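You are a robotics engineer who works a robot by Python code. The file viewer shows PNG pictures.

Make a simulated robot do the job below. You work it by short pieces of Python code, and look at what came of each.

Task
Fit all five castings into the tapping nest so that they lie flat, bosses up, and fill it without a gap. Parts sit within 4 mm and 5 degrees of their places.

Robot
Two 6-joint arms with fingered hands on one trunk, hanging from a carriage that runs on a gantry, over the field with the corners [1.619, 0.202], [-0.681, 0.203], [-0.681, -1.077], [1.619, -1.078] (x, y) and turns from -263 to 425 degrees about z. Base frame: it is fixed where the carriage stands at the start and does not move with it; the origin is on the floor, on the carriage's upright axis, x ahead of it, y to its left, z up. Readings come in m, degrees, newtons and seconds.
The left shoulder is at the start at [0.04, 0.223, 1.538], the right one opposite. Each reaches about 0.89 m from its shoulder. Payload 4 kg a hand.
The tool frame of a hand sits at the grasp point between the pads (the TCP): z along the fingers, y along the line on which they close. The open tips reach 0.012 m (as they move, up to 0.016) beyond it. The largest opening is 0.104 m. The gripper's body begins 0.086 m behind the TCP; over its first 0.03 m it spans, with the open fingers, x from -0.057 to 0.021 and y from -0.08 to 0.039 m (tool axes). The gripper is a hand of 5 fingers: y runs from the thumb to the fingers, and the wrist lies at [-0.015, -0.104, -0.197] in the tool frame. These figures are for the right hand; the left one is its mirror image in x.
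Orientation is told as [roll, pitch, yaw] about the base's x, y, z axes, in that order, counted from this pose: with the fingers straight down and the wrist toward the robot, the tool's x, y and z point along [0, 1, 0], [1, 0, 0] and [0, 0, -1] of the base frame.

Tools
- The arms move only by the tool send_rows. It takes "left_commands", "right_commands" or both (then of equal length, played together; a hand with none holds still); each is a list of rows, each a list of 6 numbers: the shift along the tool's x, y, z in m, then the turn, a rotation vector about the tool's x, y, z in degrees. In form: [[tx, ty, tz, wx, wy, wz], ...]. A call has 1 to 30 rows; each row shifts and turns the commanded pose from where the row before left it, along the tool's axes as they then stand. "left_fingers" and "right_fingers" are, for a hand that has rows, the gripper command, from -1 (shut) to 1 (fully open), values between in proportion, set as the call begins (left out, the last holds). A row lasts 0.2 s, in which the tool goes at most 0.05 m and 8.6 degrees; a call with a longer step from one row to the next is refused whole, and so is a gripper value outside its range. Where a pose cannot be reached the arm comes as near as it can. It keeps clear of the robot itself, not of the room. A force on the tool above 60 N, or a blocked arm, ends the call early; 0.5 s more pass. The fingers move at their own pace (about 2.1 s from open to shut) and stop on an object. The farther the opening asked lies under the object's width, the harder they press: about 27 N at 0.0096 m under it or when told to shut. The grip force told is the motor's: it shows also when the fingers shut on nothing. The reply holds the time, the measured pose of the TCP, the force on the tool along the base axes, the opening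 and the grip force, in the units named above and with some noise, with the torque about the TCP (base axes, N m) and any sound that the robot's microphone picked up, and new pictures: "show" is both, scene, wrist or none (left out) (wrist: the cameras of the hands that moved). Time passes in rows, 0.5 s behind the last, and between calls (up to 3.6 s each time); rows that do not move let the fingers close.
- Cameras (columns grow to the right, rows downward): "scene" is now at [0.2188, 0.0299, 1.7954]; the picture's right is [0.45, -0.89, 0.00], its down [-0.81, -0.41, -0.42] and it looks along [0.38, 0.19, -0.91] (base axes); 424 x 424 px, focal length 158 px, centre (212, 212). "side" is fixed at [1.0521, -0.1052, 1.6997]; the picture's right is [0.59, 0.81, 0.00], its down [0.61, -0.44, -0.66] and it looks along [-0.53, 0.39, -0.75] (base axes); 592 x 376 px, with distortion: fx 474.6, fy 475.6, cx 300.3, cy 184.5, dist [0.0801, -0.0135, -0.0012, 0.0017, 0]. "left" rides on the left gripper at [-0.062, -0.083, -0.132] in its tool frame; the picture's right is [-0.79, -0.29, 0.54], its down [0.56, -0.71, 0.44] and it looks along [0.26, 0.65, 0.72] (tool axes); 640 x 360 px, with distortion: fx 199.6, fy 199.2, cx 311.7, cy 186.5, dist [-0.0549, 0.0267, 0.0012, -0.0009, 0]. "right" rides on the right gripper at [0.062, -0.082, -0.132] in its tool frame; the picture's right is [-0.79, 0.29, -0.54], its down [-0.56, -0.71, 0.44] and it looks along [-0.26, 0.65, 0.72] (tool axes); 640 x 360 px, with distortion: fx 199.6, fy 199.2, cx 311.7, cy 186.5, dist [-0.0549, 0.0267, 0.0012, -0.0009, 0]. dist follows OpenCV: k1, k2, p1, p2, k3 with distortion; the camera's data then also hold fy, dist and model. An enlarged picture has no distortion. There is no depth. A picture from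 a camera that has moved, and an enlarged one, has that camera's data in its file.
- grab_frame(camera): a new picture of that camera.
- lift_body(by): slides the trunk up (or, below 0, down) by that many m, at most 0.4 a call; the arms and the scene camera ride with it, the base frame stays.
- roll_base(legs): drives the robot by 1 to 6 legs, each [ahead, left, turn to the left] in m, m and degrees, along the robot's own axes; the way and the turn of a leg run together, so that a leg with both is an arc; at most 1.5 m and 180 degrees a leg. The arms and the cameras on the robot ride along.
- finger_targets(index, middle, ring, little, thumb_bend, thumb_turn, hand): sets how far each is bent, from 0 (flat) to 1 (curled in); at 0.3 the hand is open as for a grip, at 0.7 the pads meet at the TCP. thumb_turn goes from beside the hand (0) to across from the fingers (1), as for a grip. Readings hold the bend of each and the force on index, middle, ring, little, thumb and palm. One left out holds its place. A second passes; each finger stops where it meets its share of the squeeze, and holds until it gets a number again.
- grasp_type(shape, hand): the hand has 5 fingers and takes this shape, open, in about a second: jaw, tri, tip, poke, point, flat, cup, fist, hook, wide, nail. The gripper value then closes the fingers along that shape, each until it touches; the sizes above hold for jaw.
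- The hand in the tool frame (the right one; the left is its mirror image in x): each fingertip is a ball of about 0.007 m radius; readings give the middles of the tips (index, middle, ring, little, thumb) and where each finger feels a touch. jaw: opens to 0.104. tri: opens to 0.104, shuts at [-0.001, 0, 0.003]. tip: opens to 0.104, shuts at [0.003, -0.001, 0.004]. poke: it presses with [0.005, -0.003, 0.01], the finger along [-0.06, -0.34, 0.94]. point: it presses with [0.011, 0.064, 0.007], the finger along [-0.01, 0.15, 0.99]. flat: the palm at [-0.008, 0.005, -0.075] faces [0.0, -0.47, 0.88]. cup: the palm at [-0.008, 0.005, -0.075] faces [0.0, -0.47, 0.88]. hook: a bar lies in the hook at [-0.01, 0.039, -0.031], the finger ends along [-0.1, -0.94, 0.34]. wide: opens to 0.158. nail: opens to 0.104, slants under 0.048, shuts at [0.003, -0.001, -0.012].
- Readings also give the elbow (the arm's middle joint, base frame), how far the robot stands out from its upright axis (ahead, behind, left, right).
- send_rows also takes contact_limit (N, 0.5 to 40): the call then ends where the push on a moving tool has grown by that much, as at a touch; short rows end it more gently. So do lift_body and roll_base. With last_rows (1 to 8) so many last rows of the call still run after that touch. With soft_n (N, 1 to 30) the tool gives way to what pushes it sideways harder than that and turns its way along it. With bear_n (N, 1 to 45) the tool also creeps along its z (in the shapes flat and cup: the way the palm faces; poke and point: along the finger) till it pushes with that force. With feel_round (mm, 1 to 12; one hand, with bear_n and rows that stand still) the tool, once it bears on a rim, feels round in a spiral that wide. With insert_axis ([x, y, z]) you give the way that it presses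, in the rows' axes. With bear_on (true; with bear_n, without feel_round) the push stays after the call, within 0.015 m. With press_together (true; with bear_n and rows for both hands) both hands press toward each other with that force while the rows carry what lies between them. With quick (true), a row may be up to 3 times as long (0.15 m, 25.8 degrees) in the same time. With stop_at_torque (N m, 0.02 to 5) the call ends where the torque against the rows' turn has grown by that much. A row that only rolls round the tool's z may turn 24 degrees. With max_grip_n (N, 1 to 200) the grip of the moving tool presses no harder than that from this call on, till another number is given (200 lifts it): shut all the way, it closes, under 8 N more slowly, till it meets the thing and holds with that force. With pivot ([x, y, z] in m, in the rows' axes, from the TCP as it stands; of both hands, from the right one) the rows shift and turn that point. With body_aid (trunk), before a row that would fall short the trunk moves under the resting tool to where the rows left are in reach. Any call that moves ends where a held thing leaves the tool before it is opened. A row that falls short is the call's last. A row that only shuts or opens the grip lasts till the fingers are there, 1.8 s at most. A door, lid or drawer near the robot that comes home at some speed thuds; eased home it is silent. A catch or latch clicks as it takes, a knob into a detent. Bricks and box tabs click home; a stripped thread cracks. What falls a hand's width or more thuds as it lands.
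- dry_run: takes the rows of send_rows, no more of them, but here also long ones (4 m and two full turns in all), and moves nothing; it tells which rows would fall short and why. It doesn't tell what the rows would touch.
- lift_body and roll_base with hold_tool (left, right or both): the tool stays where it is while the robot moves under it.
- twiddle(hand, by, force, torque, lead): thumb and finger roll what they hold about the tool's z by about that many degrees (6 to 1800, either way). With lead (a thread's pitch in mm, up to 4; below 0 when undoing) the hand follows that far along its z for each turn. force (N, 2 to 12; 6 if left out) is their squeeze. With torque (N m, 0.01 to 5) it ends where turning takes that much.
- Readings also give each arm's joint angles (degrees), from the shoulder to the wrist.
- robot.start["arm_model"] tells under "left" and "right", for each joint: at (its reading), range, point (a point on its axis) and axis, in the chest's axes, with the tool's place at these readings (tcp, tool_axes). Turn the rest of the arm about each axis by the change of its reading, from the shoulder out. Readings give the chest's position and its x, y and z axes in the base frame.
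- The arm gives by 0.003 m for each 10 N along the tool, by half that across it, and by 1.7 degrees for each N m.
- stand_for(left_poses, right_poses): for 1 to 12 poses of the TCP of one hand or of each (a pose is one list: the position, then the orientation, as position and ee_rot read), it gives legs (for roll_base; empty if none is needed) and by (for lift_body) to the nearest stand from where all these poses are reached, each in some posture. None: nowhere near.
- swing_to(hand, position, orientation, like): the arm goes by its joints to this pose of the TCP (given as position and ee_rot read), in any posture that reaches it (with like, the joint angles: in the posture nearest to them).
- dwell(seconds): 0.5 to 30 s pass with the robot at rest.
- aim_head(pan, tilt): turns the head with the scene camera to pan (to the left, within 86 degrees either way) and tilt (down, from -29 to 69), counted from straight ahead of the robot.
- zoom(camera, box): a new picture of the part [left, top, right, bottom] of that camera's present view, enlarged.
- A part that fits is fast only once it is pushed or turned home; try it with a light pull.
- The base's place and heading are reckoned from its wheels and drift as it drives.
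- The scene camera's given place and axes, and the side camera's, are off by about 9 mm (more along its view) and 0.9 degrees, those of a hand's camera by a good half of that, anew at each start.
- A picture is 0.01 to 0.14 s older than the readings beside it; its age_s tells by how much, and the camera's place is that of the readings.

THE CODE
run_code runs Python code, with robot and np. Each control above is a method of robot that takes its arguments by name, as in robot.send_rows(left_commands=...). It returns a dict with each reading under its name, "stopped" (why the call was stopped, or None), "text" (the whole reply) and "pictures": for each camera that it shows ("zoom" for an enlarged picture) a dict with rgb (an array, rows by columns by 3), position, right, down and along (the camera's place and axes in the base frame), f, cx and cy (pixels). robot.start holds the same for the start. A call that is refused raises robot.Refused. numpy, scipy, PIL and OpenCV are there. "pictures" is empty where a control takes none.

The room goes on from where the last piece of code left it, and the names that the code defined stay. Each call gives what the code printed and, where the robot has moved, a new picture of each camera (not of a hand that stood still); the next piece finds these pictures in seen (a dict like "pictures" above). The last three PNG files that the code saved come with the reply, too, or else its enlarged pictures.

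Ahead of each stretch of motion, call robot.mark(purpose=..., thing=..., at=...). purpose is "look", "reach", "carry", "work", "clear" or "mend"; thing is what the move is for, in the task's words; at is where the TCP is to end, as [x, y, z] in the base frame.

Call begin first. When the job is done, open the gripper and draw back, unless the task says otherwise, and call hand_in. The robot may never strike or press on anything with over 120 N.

Request:
begin()

```text
The code runs in /workdir/runs/start0.
t: 0.0
left_position: [0.409, 0.4961, 1.0958]
left_ee_rot: [-0.1, 0.0, -0.1]
left_contact_force: [0.3, -0.4, -0.4]
left_ft_torque: [0.02, 0.0, 0.0]
left_width: 0.1036
left_gripper_force: 0.1
left_shape: jaw
left_bend: [0.3, 0.3, 0.3, 0.3, 0.3, 0.98]
left_finger forces: [0.1, 0.0, 0.0, 0.0, 0.1, 0.1]
left_fingertips: [[-0.0102, 0.0582, 0.0033], [0.0095, 0.0587, 0.0033], [0.0309, 0.0594, -0.0005], [0.0565, 0.0552, -0.0183], [-0.0003, -0.0589, 0.0025]]
left_joint angles: [-25.6, 60.3, 0.0, 109.9, 37.8, -40.7, 26.9]
left_elbow: [-0.0099, 0.5205, 1.3717]
right_position: [0.6194, 0.0678, 0.9803]
right_ee_rot: [0.0, -0.1, 0.0]
right_contact_force: [0.7, 0.5, 0.6]
right_ft_torque: [-0.01, 0.04, -0.01]
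right_width: 0.1036
right_gripper_force: 0.0
right_shape: jaw
right_bend: [0.3, 0.3, 0.3, 0.3, 0.3, 0.98]
right_finger forces: [0.0, 0.0, 0.1, 0.0, 0.0, 0.0]
right_fingertips: [[0.0116, 0.0575, 0.0031], [-0.0099, 0.059, 0.0044], [-0.0307, 0.0593, 0.0], [-0.0551, 0.0548, -0.0182], [0.0001, -0.0591, 0.0025]]
right_joint angles: [55.8, -21.0, 0.0, 2.3, 136.5, 29.6, -133.4]
right_elbow: [0.3225, -0.0995, 1.3839]
trunk travel left (down, up): [-0.711, 0.089]
robot x, y, heading: [0.0013, 0.002, -0.3]
stands out: [0.696, 0.094, 0.598, 0.295]
chest position: [0.0004, -0.0001, 1.5381]
chest axes: [[1.0, 0.0, 0.0], [0.0, 1.0, 0.0], [0.0, 0.0, 1.0]]
head pan, tilt: [27.0, 65.0]
at 0 s; pictures: scene, right, left, side
```

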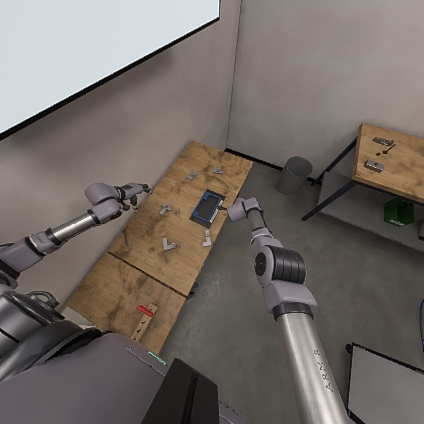

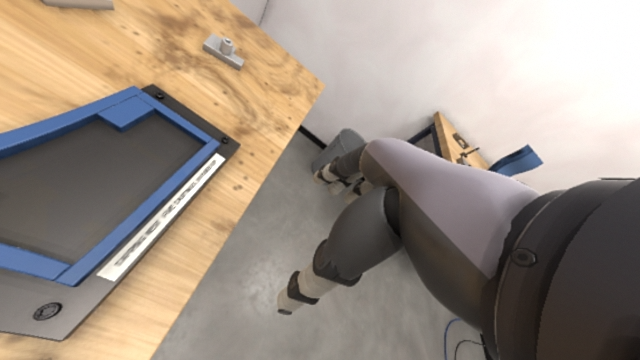

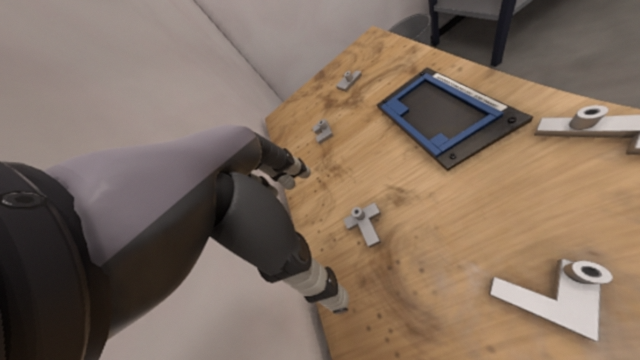

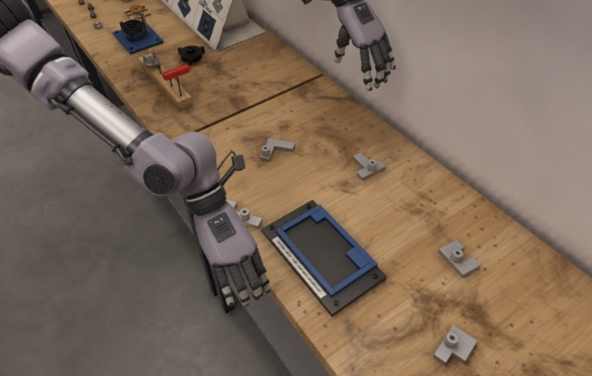

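```python
import pickle, os
from PIL import Image
print(robot.start.keys())
print(robot.start["arm_model"])
for k,v in robot.start["pictures"].items():
    print(k, {a:(b if a!='rgb' else b.shape) for a,b in v.items()})
print(os.getcwd(), os.listdir('.'))
Z={}
def zoom(cam,box,name):
    r=robot.zoom(camera=cam,box=box)
    p=r['pictures']['zoom']
    Z[name]=p
    Image.fromarray(p['rgb']).save(name+'.png')
    print(name,{a:(b if a!='rgb' else b.shape) for a,b in p.items()})
    return p
zoom('side',[250,185,400,325],'s_nest')
zoom('scene',[145,155,250,260],'c_all')
zoom('left',[360,50,550,190],'l_nest')
```

```text
dict_keys(['stopped', 'text', 't', 'left_position', 'left_ee_rot', 'left_contact_force', 'left_ft_torque', 'left_width', 'left_gripper_force', 'left_shape', 'left_bend', 'left_finger forces', 'left_fingertips', 'left_joint angles', 'left_elbow', 'right_position', 'right_ee_rot', 'right_contact_force', 'right_ft_torque', 'right_width', 'right_gripper_force', 'right_shape', 'right_bend', 'right_finger forces', 'right_fingertips', 'right_joint angles', 'right_elbow', 'trunk travel left (down, up)', 'robot x, y, heading', 'stands out', 'chest position', 'chest axes', 'head pan, tilt', 'pictures', 'arm_model'])
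{'left': {'at': [-25.61, 60.33, 0.0, 109.87, 37.75, -40.74, 26.91], 'range': [[-66.0, 170.0], [-23.0, 147.0], [0.0, 0.0], [2.0, 144.0], [-164.0, 164.0], [-115.0, 115.0], [-172.0, 172.0]], 'point': [[0.04, 0.1523, 0.0], [0.04, 0.223, 0.0], [0.0179, 0.3127, -0.0461], [-0.0063, 0.522, -0.1667], [0.0879, 0.5175, -0.209], [0.3039, 0.5113, -0.2455], [0.337, 0.5113, -0.2894]], 'axis': [[0.0, -1.0, 0.0], [0.9018, 0.0, -0.4322], [0.0, 0.0, 0.0], [-0.3755, -0.495, -0.7835], [-0.9208, 0.2954, 0.2547], [-0.3614, -0.8917, -0.2725], [-0.6019, -0.0001, 0.7985]], 'slides': [False, False, False, False, False, False, False], 'tcp': [0.4083, 0.4963, -0.4427], 'tool_axes': [[0.0, 1.0, 0.0001], [1.0, 0.0, 0.0001], [0.0001, 0.0001, -1.0]]}, 'right': {'at': [55.81, -20.99, 0.0, 2.29, 136.47, 29.57, -133.38], 'range': [[-66.0, 170.0], [-23.0, 147.0], [0.0, 0.0], [2.0, 144.0], [-164.0, 164.0], [-115.0, 115.0], [-172.0, 172.0]], 'point': [[0.04, -0.1524, 0.0], [0.04, -0.223, 0.0], [0.1197, -0.186, -0.0541], [0.3228, -0.0997, -0.1555], [0.3852, -0.0639, -0.2297], [0.5157, 0.0543, -0.3603], [0.5487, 0.0542, -0.4042]], 'axis': [[0.0, -1.0, 0.0], [-0.562, 0.0, -0.8271], [0.0, 0.0, 0.0], [0.2963, -0.9336, -0.2013], [0.7941, 0.358, -0.4912], [-0.5803, 0.6868, -0.4377], [0.6015, -0.0008, -0.7989]], 'slides': [False, False, False, False, False, False, False], 'tcp': [0.62, 0.0691, -0.5576], 'tool_axes': [[0.0005, 1.0, -0.0007], [1.0, -0.0005, -0.0004], [-0.0004, -0.0007, -1.0]]}}
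scene {'position': array([0.2188, 0.0299, 1.7954]), 'right': array([ 0.4537, -0.8912,  0.    ]), 'down': array([-0.808 , -0.4113, -0.4219]), 'along': array([ 0.376 ,  0.1914, -0.9066]), 'f': 158.2, 'cx': 212.0, 'cy': 212.0, 'age_s': 0.026, 'rgb': (424, 424, 3)}
right {'position': array([0.5368, 0.1305, 1.1134]), 'right': array([ 0.2899, -0.7884,  0.5426]), 'down': array([-0.706 , -0.5589, -0.4349]), 'along': array([ 0.6462, -0.257 , -0.7186]), 'f': 199.6, 'cx': 311.7, 'cy': 186.5, 'fy': 199.2, 'dist': array([-0.0549,  0.0267,  0.0012, -0.0009,  0.    ]), 'model': 'radial', 'age_s': 0.028, 'rgb': (360, 640, 3)}
left {'position': array([0.3255, 0.4339, 1.2278]), 'right': array([-0.2881, -0.7889, -0.5428]), 'down': array([-0.7061,  0.5579, -0.4362]), 'along': array([ 0.6469,  0.2576, -0.7178]), 'f': 199.6, 'cx': 311.7, 'cy': 186.5, 'fy': 199.2, 'dist': array([-0.0549,  0.0267,  0.0012, -0.0009,  0.    ]), 'model': 'radial', 'age_s': 0.024, 'rgb': (360, 640, 3)}
side {'position': array([ 1.0521, -0.1052,  1.6997]), 'right': array([0.5901, 0.8073, 0.    ]), 'down': array([ 0.608 , -0.4444, -0.658 ]), 'along': array([-0.5312,  0.3883, -0.753 ]), 'f': 474.6, 'cx': 300.3, 'cy': 184.5, 'fy': 475.6, 'dist': array([ 0.0801, -0.0135, -0.0012,  0.0017,  0.    ]), 'model': 'radial', 'age_s': 0.105, 'rgb': (376, 592, 3)}
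/workdir/runs/start0 ['now.json', '.link', '.new', '.mark', '.shown', 'printed.txt', 'pics']
s_nest {'position': array([ 1.0521, -0.1052,  1.6997]), 'right': array([0.5901, 0.8073, 0.    ]), 'down': array([ 0.608 , -0.4444, -0.658 ]), 'along': array([-0.5312,  0.3883, -0.753 ]), 'f': 1297.3, 'cx': 229.0, 'cy': -1.4, 'age_s': 0.105, 'rgb': (380, 592, 3)}
c_all {'position': array([0.2188, 0.0299, 1.7954]), 'right': array([ 0.4537, -0.8912,  0.    ]), 'down': array([-0.808 , -0.4113, -0.4219]), 'along': array([ 0.376 ,  0.1914, -0.9066]), 'f': 638.9, 'cx': 270.6, 'cy': 230.2, 'age_s': 0.026, 'rgb': (424, 424, 3)}
l_nest {'position': array([0.3255, 0.4339, 1.2278]), 'right': array([-0.2881, -0.7889, -0.5428]), 'down': array([-0.7061,  0.5579, -0.4362]), 'along': array([ 0.6469,  0.2576, -0.7178]), 'f': 493.3, 'cx': -42.3, 'cy': 349.7, 'age_s': 0.024, 'rgb': (358, 640, 3)}
at 0 s; pictures: s_nest.png, c_all.png, l_nest.png
```

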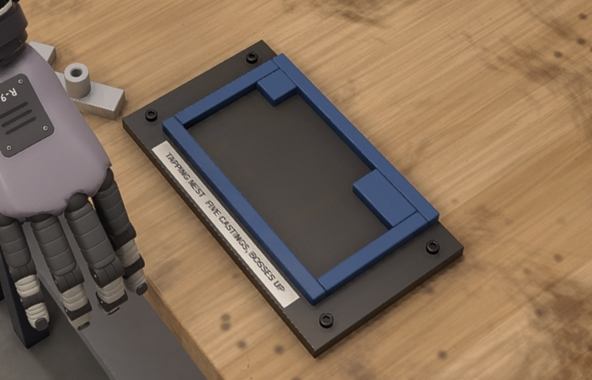

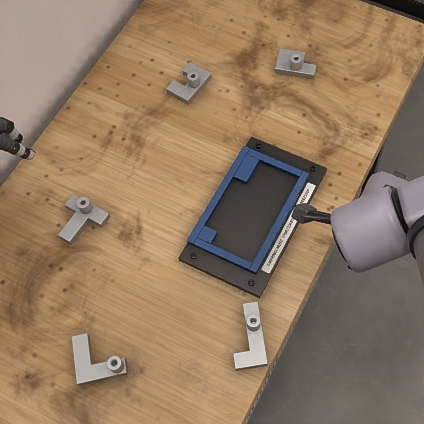

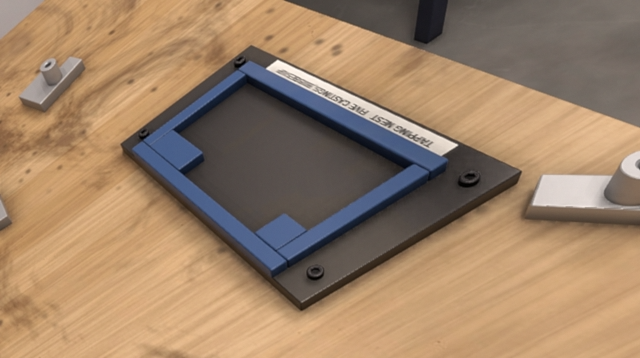

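```python
def zc(cam,cx,cy,name):
    W,H={'side':(592,376),'scene':(424,424),'left':(640,360),'right':(640,360)}[cam]
    w,h=W/6,H/6
    l=min(max(cx-w/2,0),W-w); t=min(max(cy-h/2,0),H-h)
    return zoom(cam,[int(round(l)),int(round(t)),int(round(l+w)),int(round(t+h))],name)
zc('side',456,345,'s_P'); zc('side',459,258,'s_U'); zc('side',369,166,'s_T'); zc('side',277,148,'s_V'); zc('side',245,214,'s_L')
zc('side',310,230,'s_n1'); zc('side',345,285,'s_n2')
zc('scene',205,185,'c_1'); zc('scene',185,225,'c_2'); zc('scene',208,208,'c_n')
zc('left',349,80,'l_P');zc('left',322,130,'l_U');zc('left',363,222,'l_T')
zoom('left',[470,230,640,360],'l_V'); zoom('left',[520,85,640,175],'l_L')
zoom('right',[0,60,300,360],'r_n');zc('right',224,52,'r_P')
def mont(names,out,cols=3):
    ims=[Image.open(n+'.png') for n in names]
    w=max(i.width for i in ims);h=max(i.height for i in ims)
    rows=(len(ims)+cols-1)//cols
    M=Image.new('RGB',(w*cols,h*rows))
    for k,i in enumerate(ims): M.paste(i,((k%cols)*w,(k//cols)*h))
    M.save(out)
mont(['s_P','s_U','s_T','s_V','s_L','s_n1','s_n2'],'m1.png',3)
mont(['c_1','c_2','c_n'],'m2.png',3)
mont(['l_P','l_U','l_T','l_V','l_L','r_n','r_P'],'m3.png',3)
```

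```text
s_P {'position': array([ 1.0521, -0.1052,  1.6997]), 'right': array([0.5901, 0.8073, 0.    ]), 'down': array([ 0.608 , -0.4444, -0.658 ]), 'along': array([-0.5312,  0.3883, -0.753 ]), 'f': 2885.7, 'cx': -632.6, 'cy': -765.3, 'age_s': 0.105, 'rgb': (380, 592, 3)}
s_U {'position': array([ 1.0521, -0.1052,  1.6997]), 'right': array([0.5901, 0.8073, 0.    ]), 'down': array([ 0.608 , -0.4444, -0.658 ]), 'along': array([-0.5312,  0.3883, -0.753 ]), 'f': 2919.6, 'cx': -666.8, 'cy': -257.3, 'age_s': 0.105, 'rgb': (380, 592, 3)}
s_T {'position': array([ 1.0521, -0.1052,  1.6997]), 'right': array([0.5901, 0.8073, 0.    ]), 'down': array([ 0.608 , -0.4444, -0.658 ]), 'along': array([-0.5312,  0.3883, -0.753 ]), 'f': 2886.8, 'cx': -119.7, 'cy': 301.7, 'age_s': 0.105, 'rgb': (380, 592, 3)}
s_V {'position': array([ 1.0521, -0.1052,  1.6997]), 'right': array([0.5901, 0.8073, 0.    ]), 'down': array([ 0.608 , -0.4444, -0.658 ]), 'along': array([-0.5312,  0.3883, -0.753 ]), 'f': 2870.2, 'cx': 436.5, 'cy': 409.5, 'age_s': 0.105, 'rgb': (380, 592, 3)}
s_L {'position': array([ 1.0521, -0.1052,  1.6997]), 'right': array([0.5901, 0.8073, 0.    ]), 'down': array([ 0.608 , -0.4444, -0.658 ]), 'along': array([-0.5312,  0.3883, -0.753 ]), 'f': 2874.9, 'cx': 629.9, 'cy': 11.6, 'age_s': 0.105, 'rgb': (380, 592, 3)}
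s_n1 {'position': array([ 1.0521, -0.1052,  1.6997]), 'right': array([0.5901, 0.8073, 0.    ]), 'down': array([ 0.608 , -0.4444, -0.658 ]), 'along': array([-0.5312,  0.3883, -0.753 ]), 'f': 2870.2, 'cx': 237.7, 'cy': -84.3, 'age_s': 0.105, 'rgb': (380, 592, 3)}
s_n2 {'position': array([ 1.0521, -0.1052,  1.6997]), 'right': array([0.5901, 0.8073, 0.    ]), 'down': array([ 0.608 , -0.4444, -0.658 ]), 'along': array([-0.5312,  0.3883, -0.753 ]), 'f': 2879.6, 'cx': 26.3, 'cy': -415.9, 'age_s': 0.105, 'rgb': (380, 592, 3)}
c_1 {'position': array([0.2188, 0.0299, 1.7954]), 'right': array([ 0.4537, -0.8912,  0.    ]), 'down': array([-0.808 , -0.4113, -0.4219]), 'along': array([ 0.376 ,  0.1914, -0.9066]), 'f': 958.3, 'cx': 254.4, 'cy': 375.5, 'age_s': 0.026, 'rgb': (424, 424, 3)}
c_2 {'position': array([0.2188, 0.0299, 1.7954]), 'right': array([ 0.4537, -0.8912,  0.    ]), 'down': array([-0.808 , -0.4113, -0.4219]), 'along': array([ 0.376 ,  0.1914, -0.9066]), 'f': 958.3, 'cx': 375.5, 'cy': 133.3, 'age_s': 0.026, 'rgb': (424, 424, 3)}
c_n {'position': array([0.2188, 0.0299, 1.7954]), 'right': array([ 0.4537, -0.8912,  0.    ]), 'down': array([-0.808 , -0.4113, -0.4219]), 'along': array([ 0.376 ,  0.1914, -0.9066]), 'f': 958.3, 'cx': 236.2, 'cy': 236.2, 'age_s': 0.026, 'rgb': (424, 424, 3)}
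l_P {'position': array([0.3255, 0.4339, 1.2278]), 'right': array([-0.2881, -0.7889, -0.5428]), 'down': array([-0.7061,  0.5579, -0.4362]), 'along': array([ 0.6469,  0.2576, -0.7178]), 'f': 1126.4, 'cx': 102.4, 'cy': 795.3, 'age_s': 0.024, 'rgb': (358, 640, 3)}
l_U {'position': array([0.3255, 0.4339, 1.2278]), 'right': array([-0.2881, -0.7889, -0.5428]), 'down': array([-0.7061,  0.5579, -0.4362]), 'along': array([ 0.6469,  0.2576, -0.7178]), 'f': 1160.6, 'cx': 258.4, 'cy': 512.7, 'age_s': 0.024, 'rgb': (358, 640, 3)}
l_T {'position': array([0.3255, 0.4339, 1.2278]), 'right': array([-0.2881, -0.7889, -0.5428]), 'down': array([-0.7061,  0.5579, -0.4362]), 'along': array([ 0.6469,  0.2576, -0.7178]), 'f': 1167.3, 'cx': 14.1, 'cy': -32.3, 'age_s': 0.024, 'rgb': (358, 640, 3)}
l_V {'position': array([0.3255, 0.4339, 1.2278]), 'right': array([-0.2881, -0.7889, -0.5428]), 'down': array([-0.7061,  0.5579, -0.4362]), 'along': array([ 0.6469,  0.2576, -0.7178]), 'f': 525.9, 'cx': -313.1, 'cy': -109.5, 'age_s': 0.024, 'rgb': (358, 640, 3)}
l_L {'position': array([0.3255, 0.4339, 1.2278]), 'right': array([-0.2881, -0.7889, -0.5428]), 'down': array([-0.7061,  0.5579, -0.4362]), 'along': array([ 0.6469,  0.2576, -0.7178]), 'f': 768.4, 'cx': -706.7, 'cy': 403.7, 'age_s': 0.024, 'rgb': (358, 640, 3)}
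r_n {'position': array([0.5368, 0.1305, 1.1134]), 'right': array([ 0.2899, -0.7884,  0.5426]), 'down': array([-0.706 , -0.5589, -0.4349]), 'along': array([ 0.6462, -0.257 , -0.7186]), 'f': 231.6, 'cx': 503.6, 'cy': 151.6, 'age_s': 0.028, 'rgb': (358, 640, 3)}
r_P {'position': array([0.5368, 0.1305, 1.1134]), 'right': array([ 0.2899, -0.7884,  0.5426]), 'down': array([-0.706 , -0.5589, -0.4349]), 'along': array([ 0.6462, -0.257 , -0.7186]), 'f': 1124.4, 'cx': 826.5, 'cy': 957.8, 'age_s': 0.028, 'rgb': (358, 640, 3)}
at 0 s; pictures: m1.png, m2.png, m3.png
```

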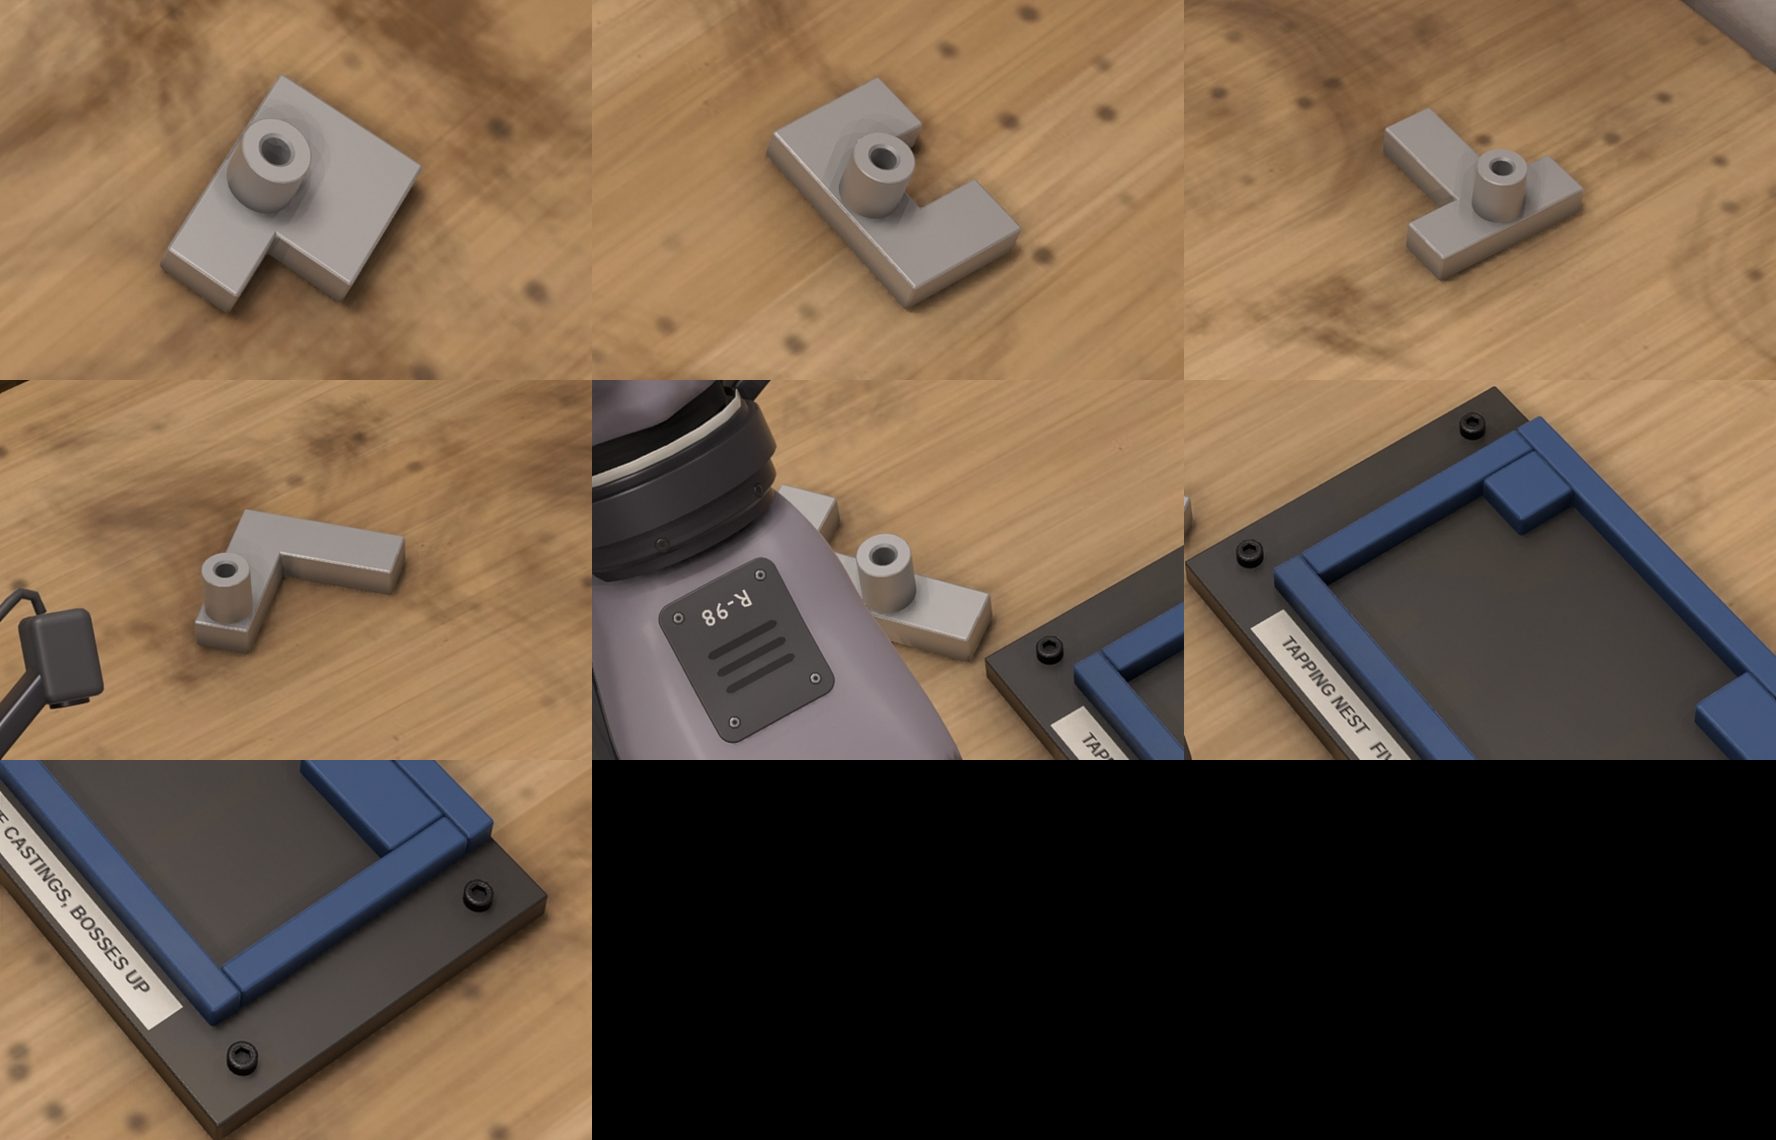

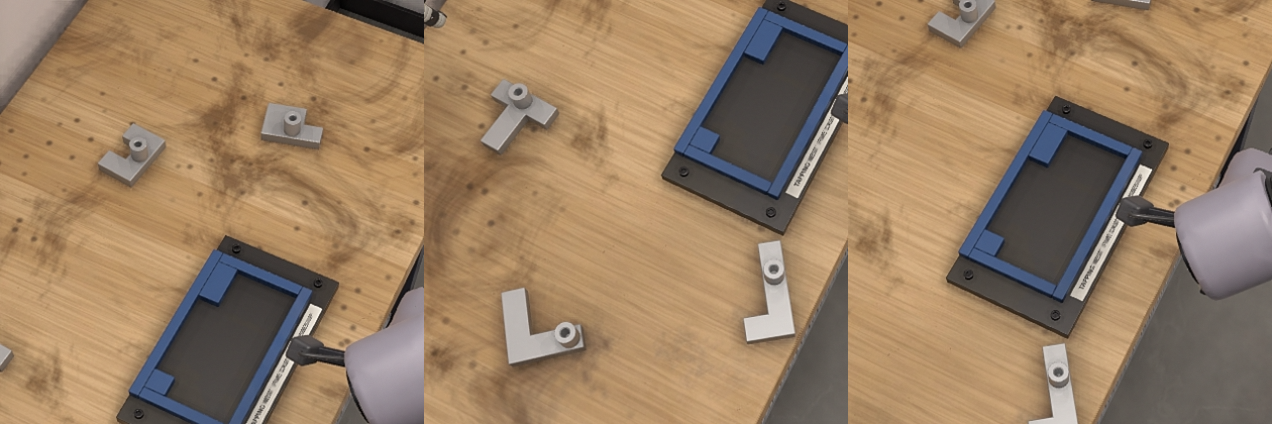

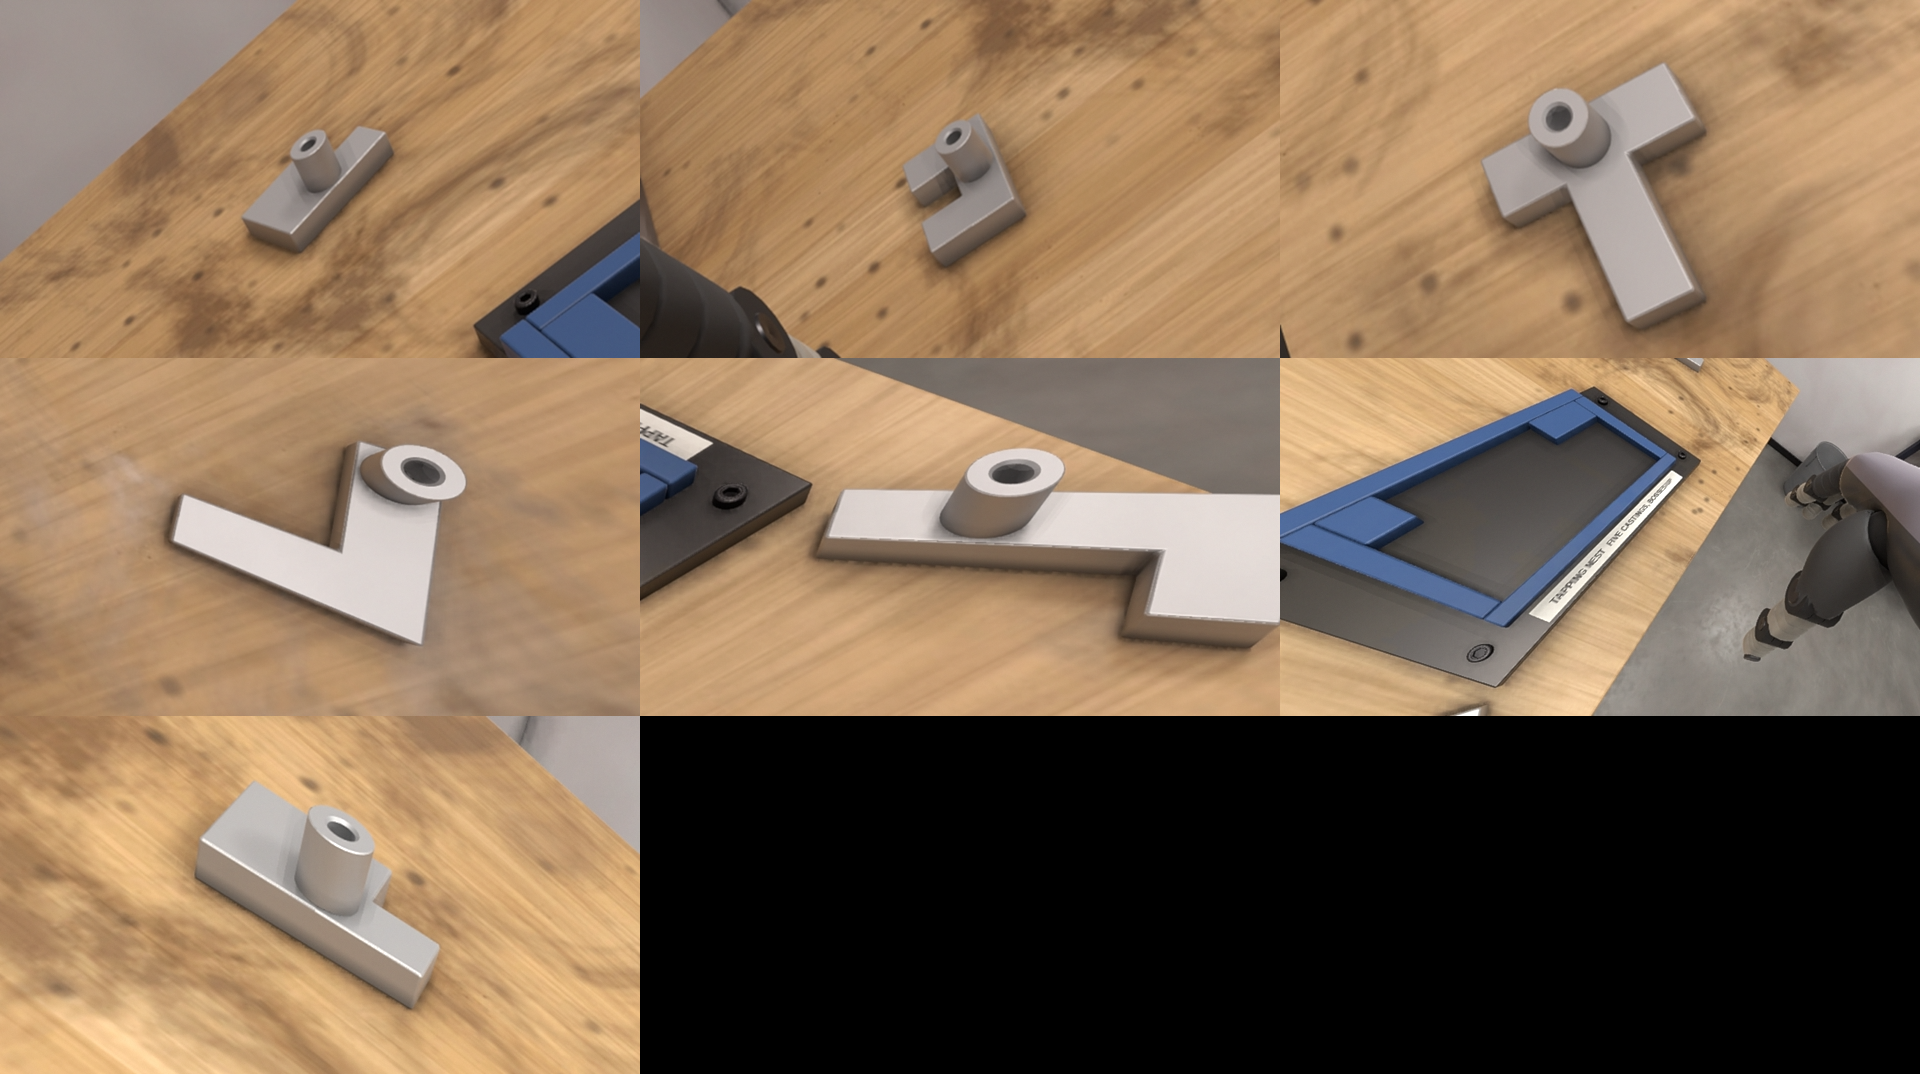

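```python
import cv2
from scipy.spatial.transform import Rotation as Rot
from scipy.optimize import least_squares
np.set_printoptions(precision=4,suppress=True,linewidth=150)
def ray(p,u,v):
    d=p['right']*(u-p['cx'])/p['f']+p['down']*(v-p['cy'])/p['f']+p['along']
    return p['position'],d/np.linalg.norm(d)
def tri(obs):
    A=np.zeros((3,3));b=np.zeros(3);R=[]
    for n,u,v in obs:
        o,d=ray(Z[n],u,v);M=np.eye(3)-np.outer(d,d);A+=M;b+=M@o;R.append((o,M))
    X=np.linalg.solve(A,b)
    return X,[round(float(np.linalg.norm(M@(X-o)))*1000,1) for o,M in R]
def onz(n,u,v,z):
    o,d=ray(Z[n],u,v);return o+d*(z-o[2])/d[2]
B={'P':[('s_P',276,150),('c_1',292,118),('l_P',308,145),('r_P',341,829-716)],
'U':[('s_U',884-592,158),('c_1',138,144),('l_U',953-640,136)],
'T':[('s_T',1501-1184,166),('c_2',518-424,93),('l_T',1558-1280,117)],
'V':[('s_V',226,570-380),('c_2',567-424,333),('l_V',423,472-358)],
'L':[('s_L',884-592,555-380),('c_2',773-424,268),('l_L',1014-640,472-358)]}
for k,o in B.items(): print(k,tri(o))
zt=0.845
for n,pts in {'s_P':[(282,76),(420,166),(347,285),(275,233),(234,292),(168,249)],
 's_U':[(183,133),(286,78),(329,123),(326,208),(384,181),(428,229),(321,287)],
 's_T':[(201,129),(244,109),(365,156),(398,188),(259,259),(225,225),(271,202)],
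 's_V':[(246,130),(404,157),(392,191),(281,173),(250,245),(196,240)],
 'c_2':[(335,243),(356,241),(371,334),(323,342),(321,319),(345,315)],
 's_nest':[(186,127),(262,84),(274,97),(297,84),(375,169),(354,181),(391,228),(319,279)]}.items():
    P=np.array([onz(n,u,v,zt) for u,v in pts]);print(n);print(P[:,:2].T,np.linalg.norm(np.roll(P,-1,0)-P,axis=1))
```

```text
P (array([0.9194, 0.319 , 0.8895]), [4.3, 15.8, 9.4, 6.6])
U (array([0.8056, 0.4654, 0.8896]), [7.2, 14.7, 9.9])
T (array([0.5113, 0.5018, 0.8803]), [5.9, 14.2, 10.5])
V (array([0.3151, 0.3182, 0.8803]), [10.1, 10.1, 11.0])
L (array([0.4583, 0.1714, 0.8869]), [9.6, 8.6, 10.4])
s_P
[[0.9011 0.9461 0.9577 0.9342 0.9393 0.9186]
 [0.3603 0.3723 0.3259 0.3205 0.2971 0.2908]] [0.0466 0.0479 0.0241 0.024  0.0216 0.0716]
s_U
[[0.7694 0.7748 0.7966 0.8193 0.8238 0.8454 0.8391]
 [0.4679 0.5145 0.5121 0.4846 0.509  0.5062 0.4595]] [0.0469 0.0219 0.0357 0.0248 0.0218 0.047  0.0702]
s_T
[[0.4508 0.4525 0.5025 0.5239 0.5199 0.4979 0.4993]
 [0.4991 0.5212 0.5435 0.542  0.4707 0.4718 0.4951]] [0.0222 0.0548 0.0214 0.0715 0.022  0.0234 0.0486]
s_V
[[0.271  0.325  0.3388 0.302  0.3299 0.3142]
 [0.3638 0.4091 0.3929 0.361  0.3265 0.31  ]] [0.0704 0.0213 0.0487 0.0444 0.0228 0.069 ]
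c_2
[[0.4819 0.4937 0.4143 0.3855 0.405  0.4195]
 [0.211  0.1926 0.1344 0.1733 0.186  0.1665]] [0.0219 0.0984 0.0483 0.0233 0.0244 0.0766]
s_nest
[[0.5396 0.541  0.5575 0.5581 0.6602 0.659  0.708  0.7095]
 [0.2266 0.3022 0.3021 0.3256 0.3232 0.3028 0.2984 0.2273]] [0.0757 0.0165 0.0235 0.1021 0.0205 0.0492 0.0711 0.1699]
at 0 s; pictures: none, as the robot has not moved
```

```python
CELLS={'P':[(0,0),(0,1),(0,2),(1,1),(1,2)],'U':[(0,0),(1,0),(2,0),(0,1),(2,1)],'T':[(2,0),(2,1),(2,2),(0,1),(1,1)],
'V':[(0,0),(1,0),(2,0),(0,1),(0,2)],'L':[(0,0),(1,0),(2,0),(3,0),(0,1)]}
BOSS={'P':(0,1),'U':(1,0),'T':(2,1),'V':(2,0),'L':(2,0)}
free={(i,j) for i in range(7) for j in range(4)}-{(0,3),(5,3),(6,3)}
def rotc(c,k):
    x,y=c
    for _ in range(k): x,y=-y,x
    return x,y
PL={}
for n in CELLS:
    PL[n]=[]
    rel=[(x-BOSS[n][0],y-BOSS[n][1]) for x,y in CELLS[n]]
    for k in range(4):
        for b in free:
            s=frozenset((b[0]+rotc(c,k)[0],b[1]+rotc(c,k)[1]) for c in rel)
            if s<=free: PL[n].append((k,b,s))
sols=[]
def rec(names,used,cur):
    if not names: sols.append(dict(cur));return
    n=names[0]
    for p in PL[n]:
        if not (p[2]&used): rec(names[1:],used|p[2],cur+[(n,p)])
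rec(list(CELLS),frozenset(),[])
for s in sols:
    print({n:(p[0]*90,p[1]) for n,p in s.items()})
    for j in range(3,-1,-1):
        print(' '.join(next(((n if p[1]==(i,j) else n.lower()) for n,p in s.items() if (i,j) in p[2]),'#') for i in range(7)))
```

```text
{'P': (0, (0, 1)), 'U': (0, (4, 1)), 'T': (270, (2, 0)), 'V': (90, (6, 2)), 'L': (180, (2, 3))}
# l L l l # #
p p t u l u V
P p t u U u v
p t T t v v v
at 0 s; pictures: none, as the robot has not moved
```

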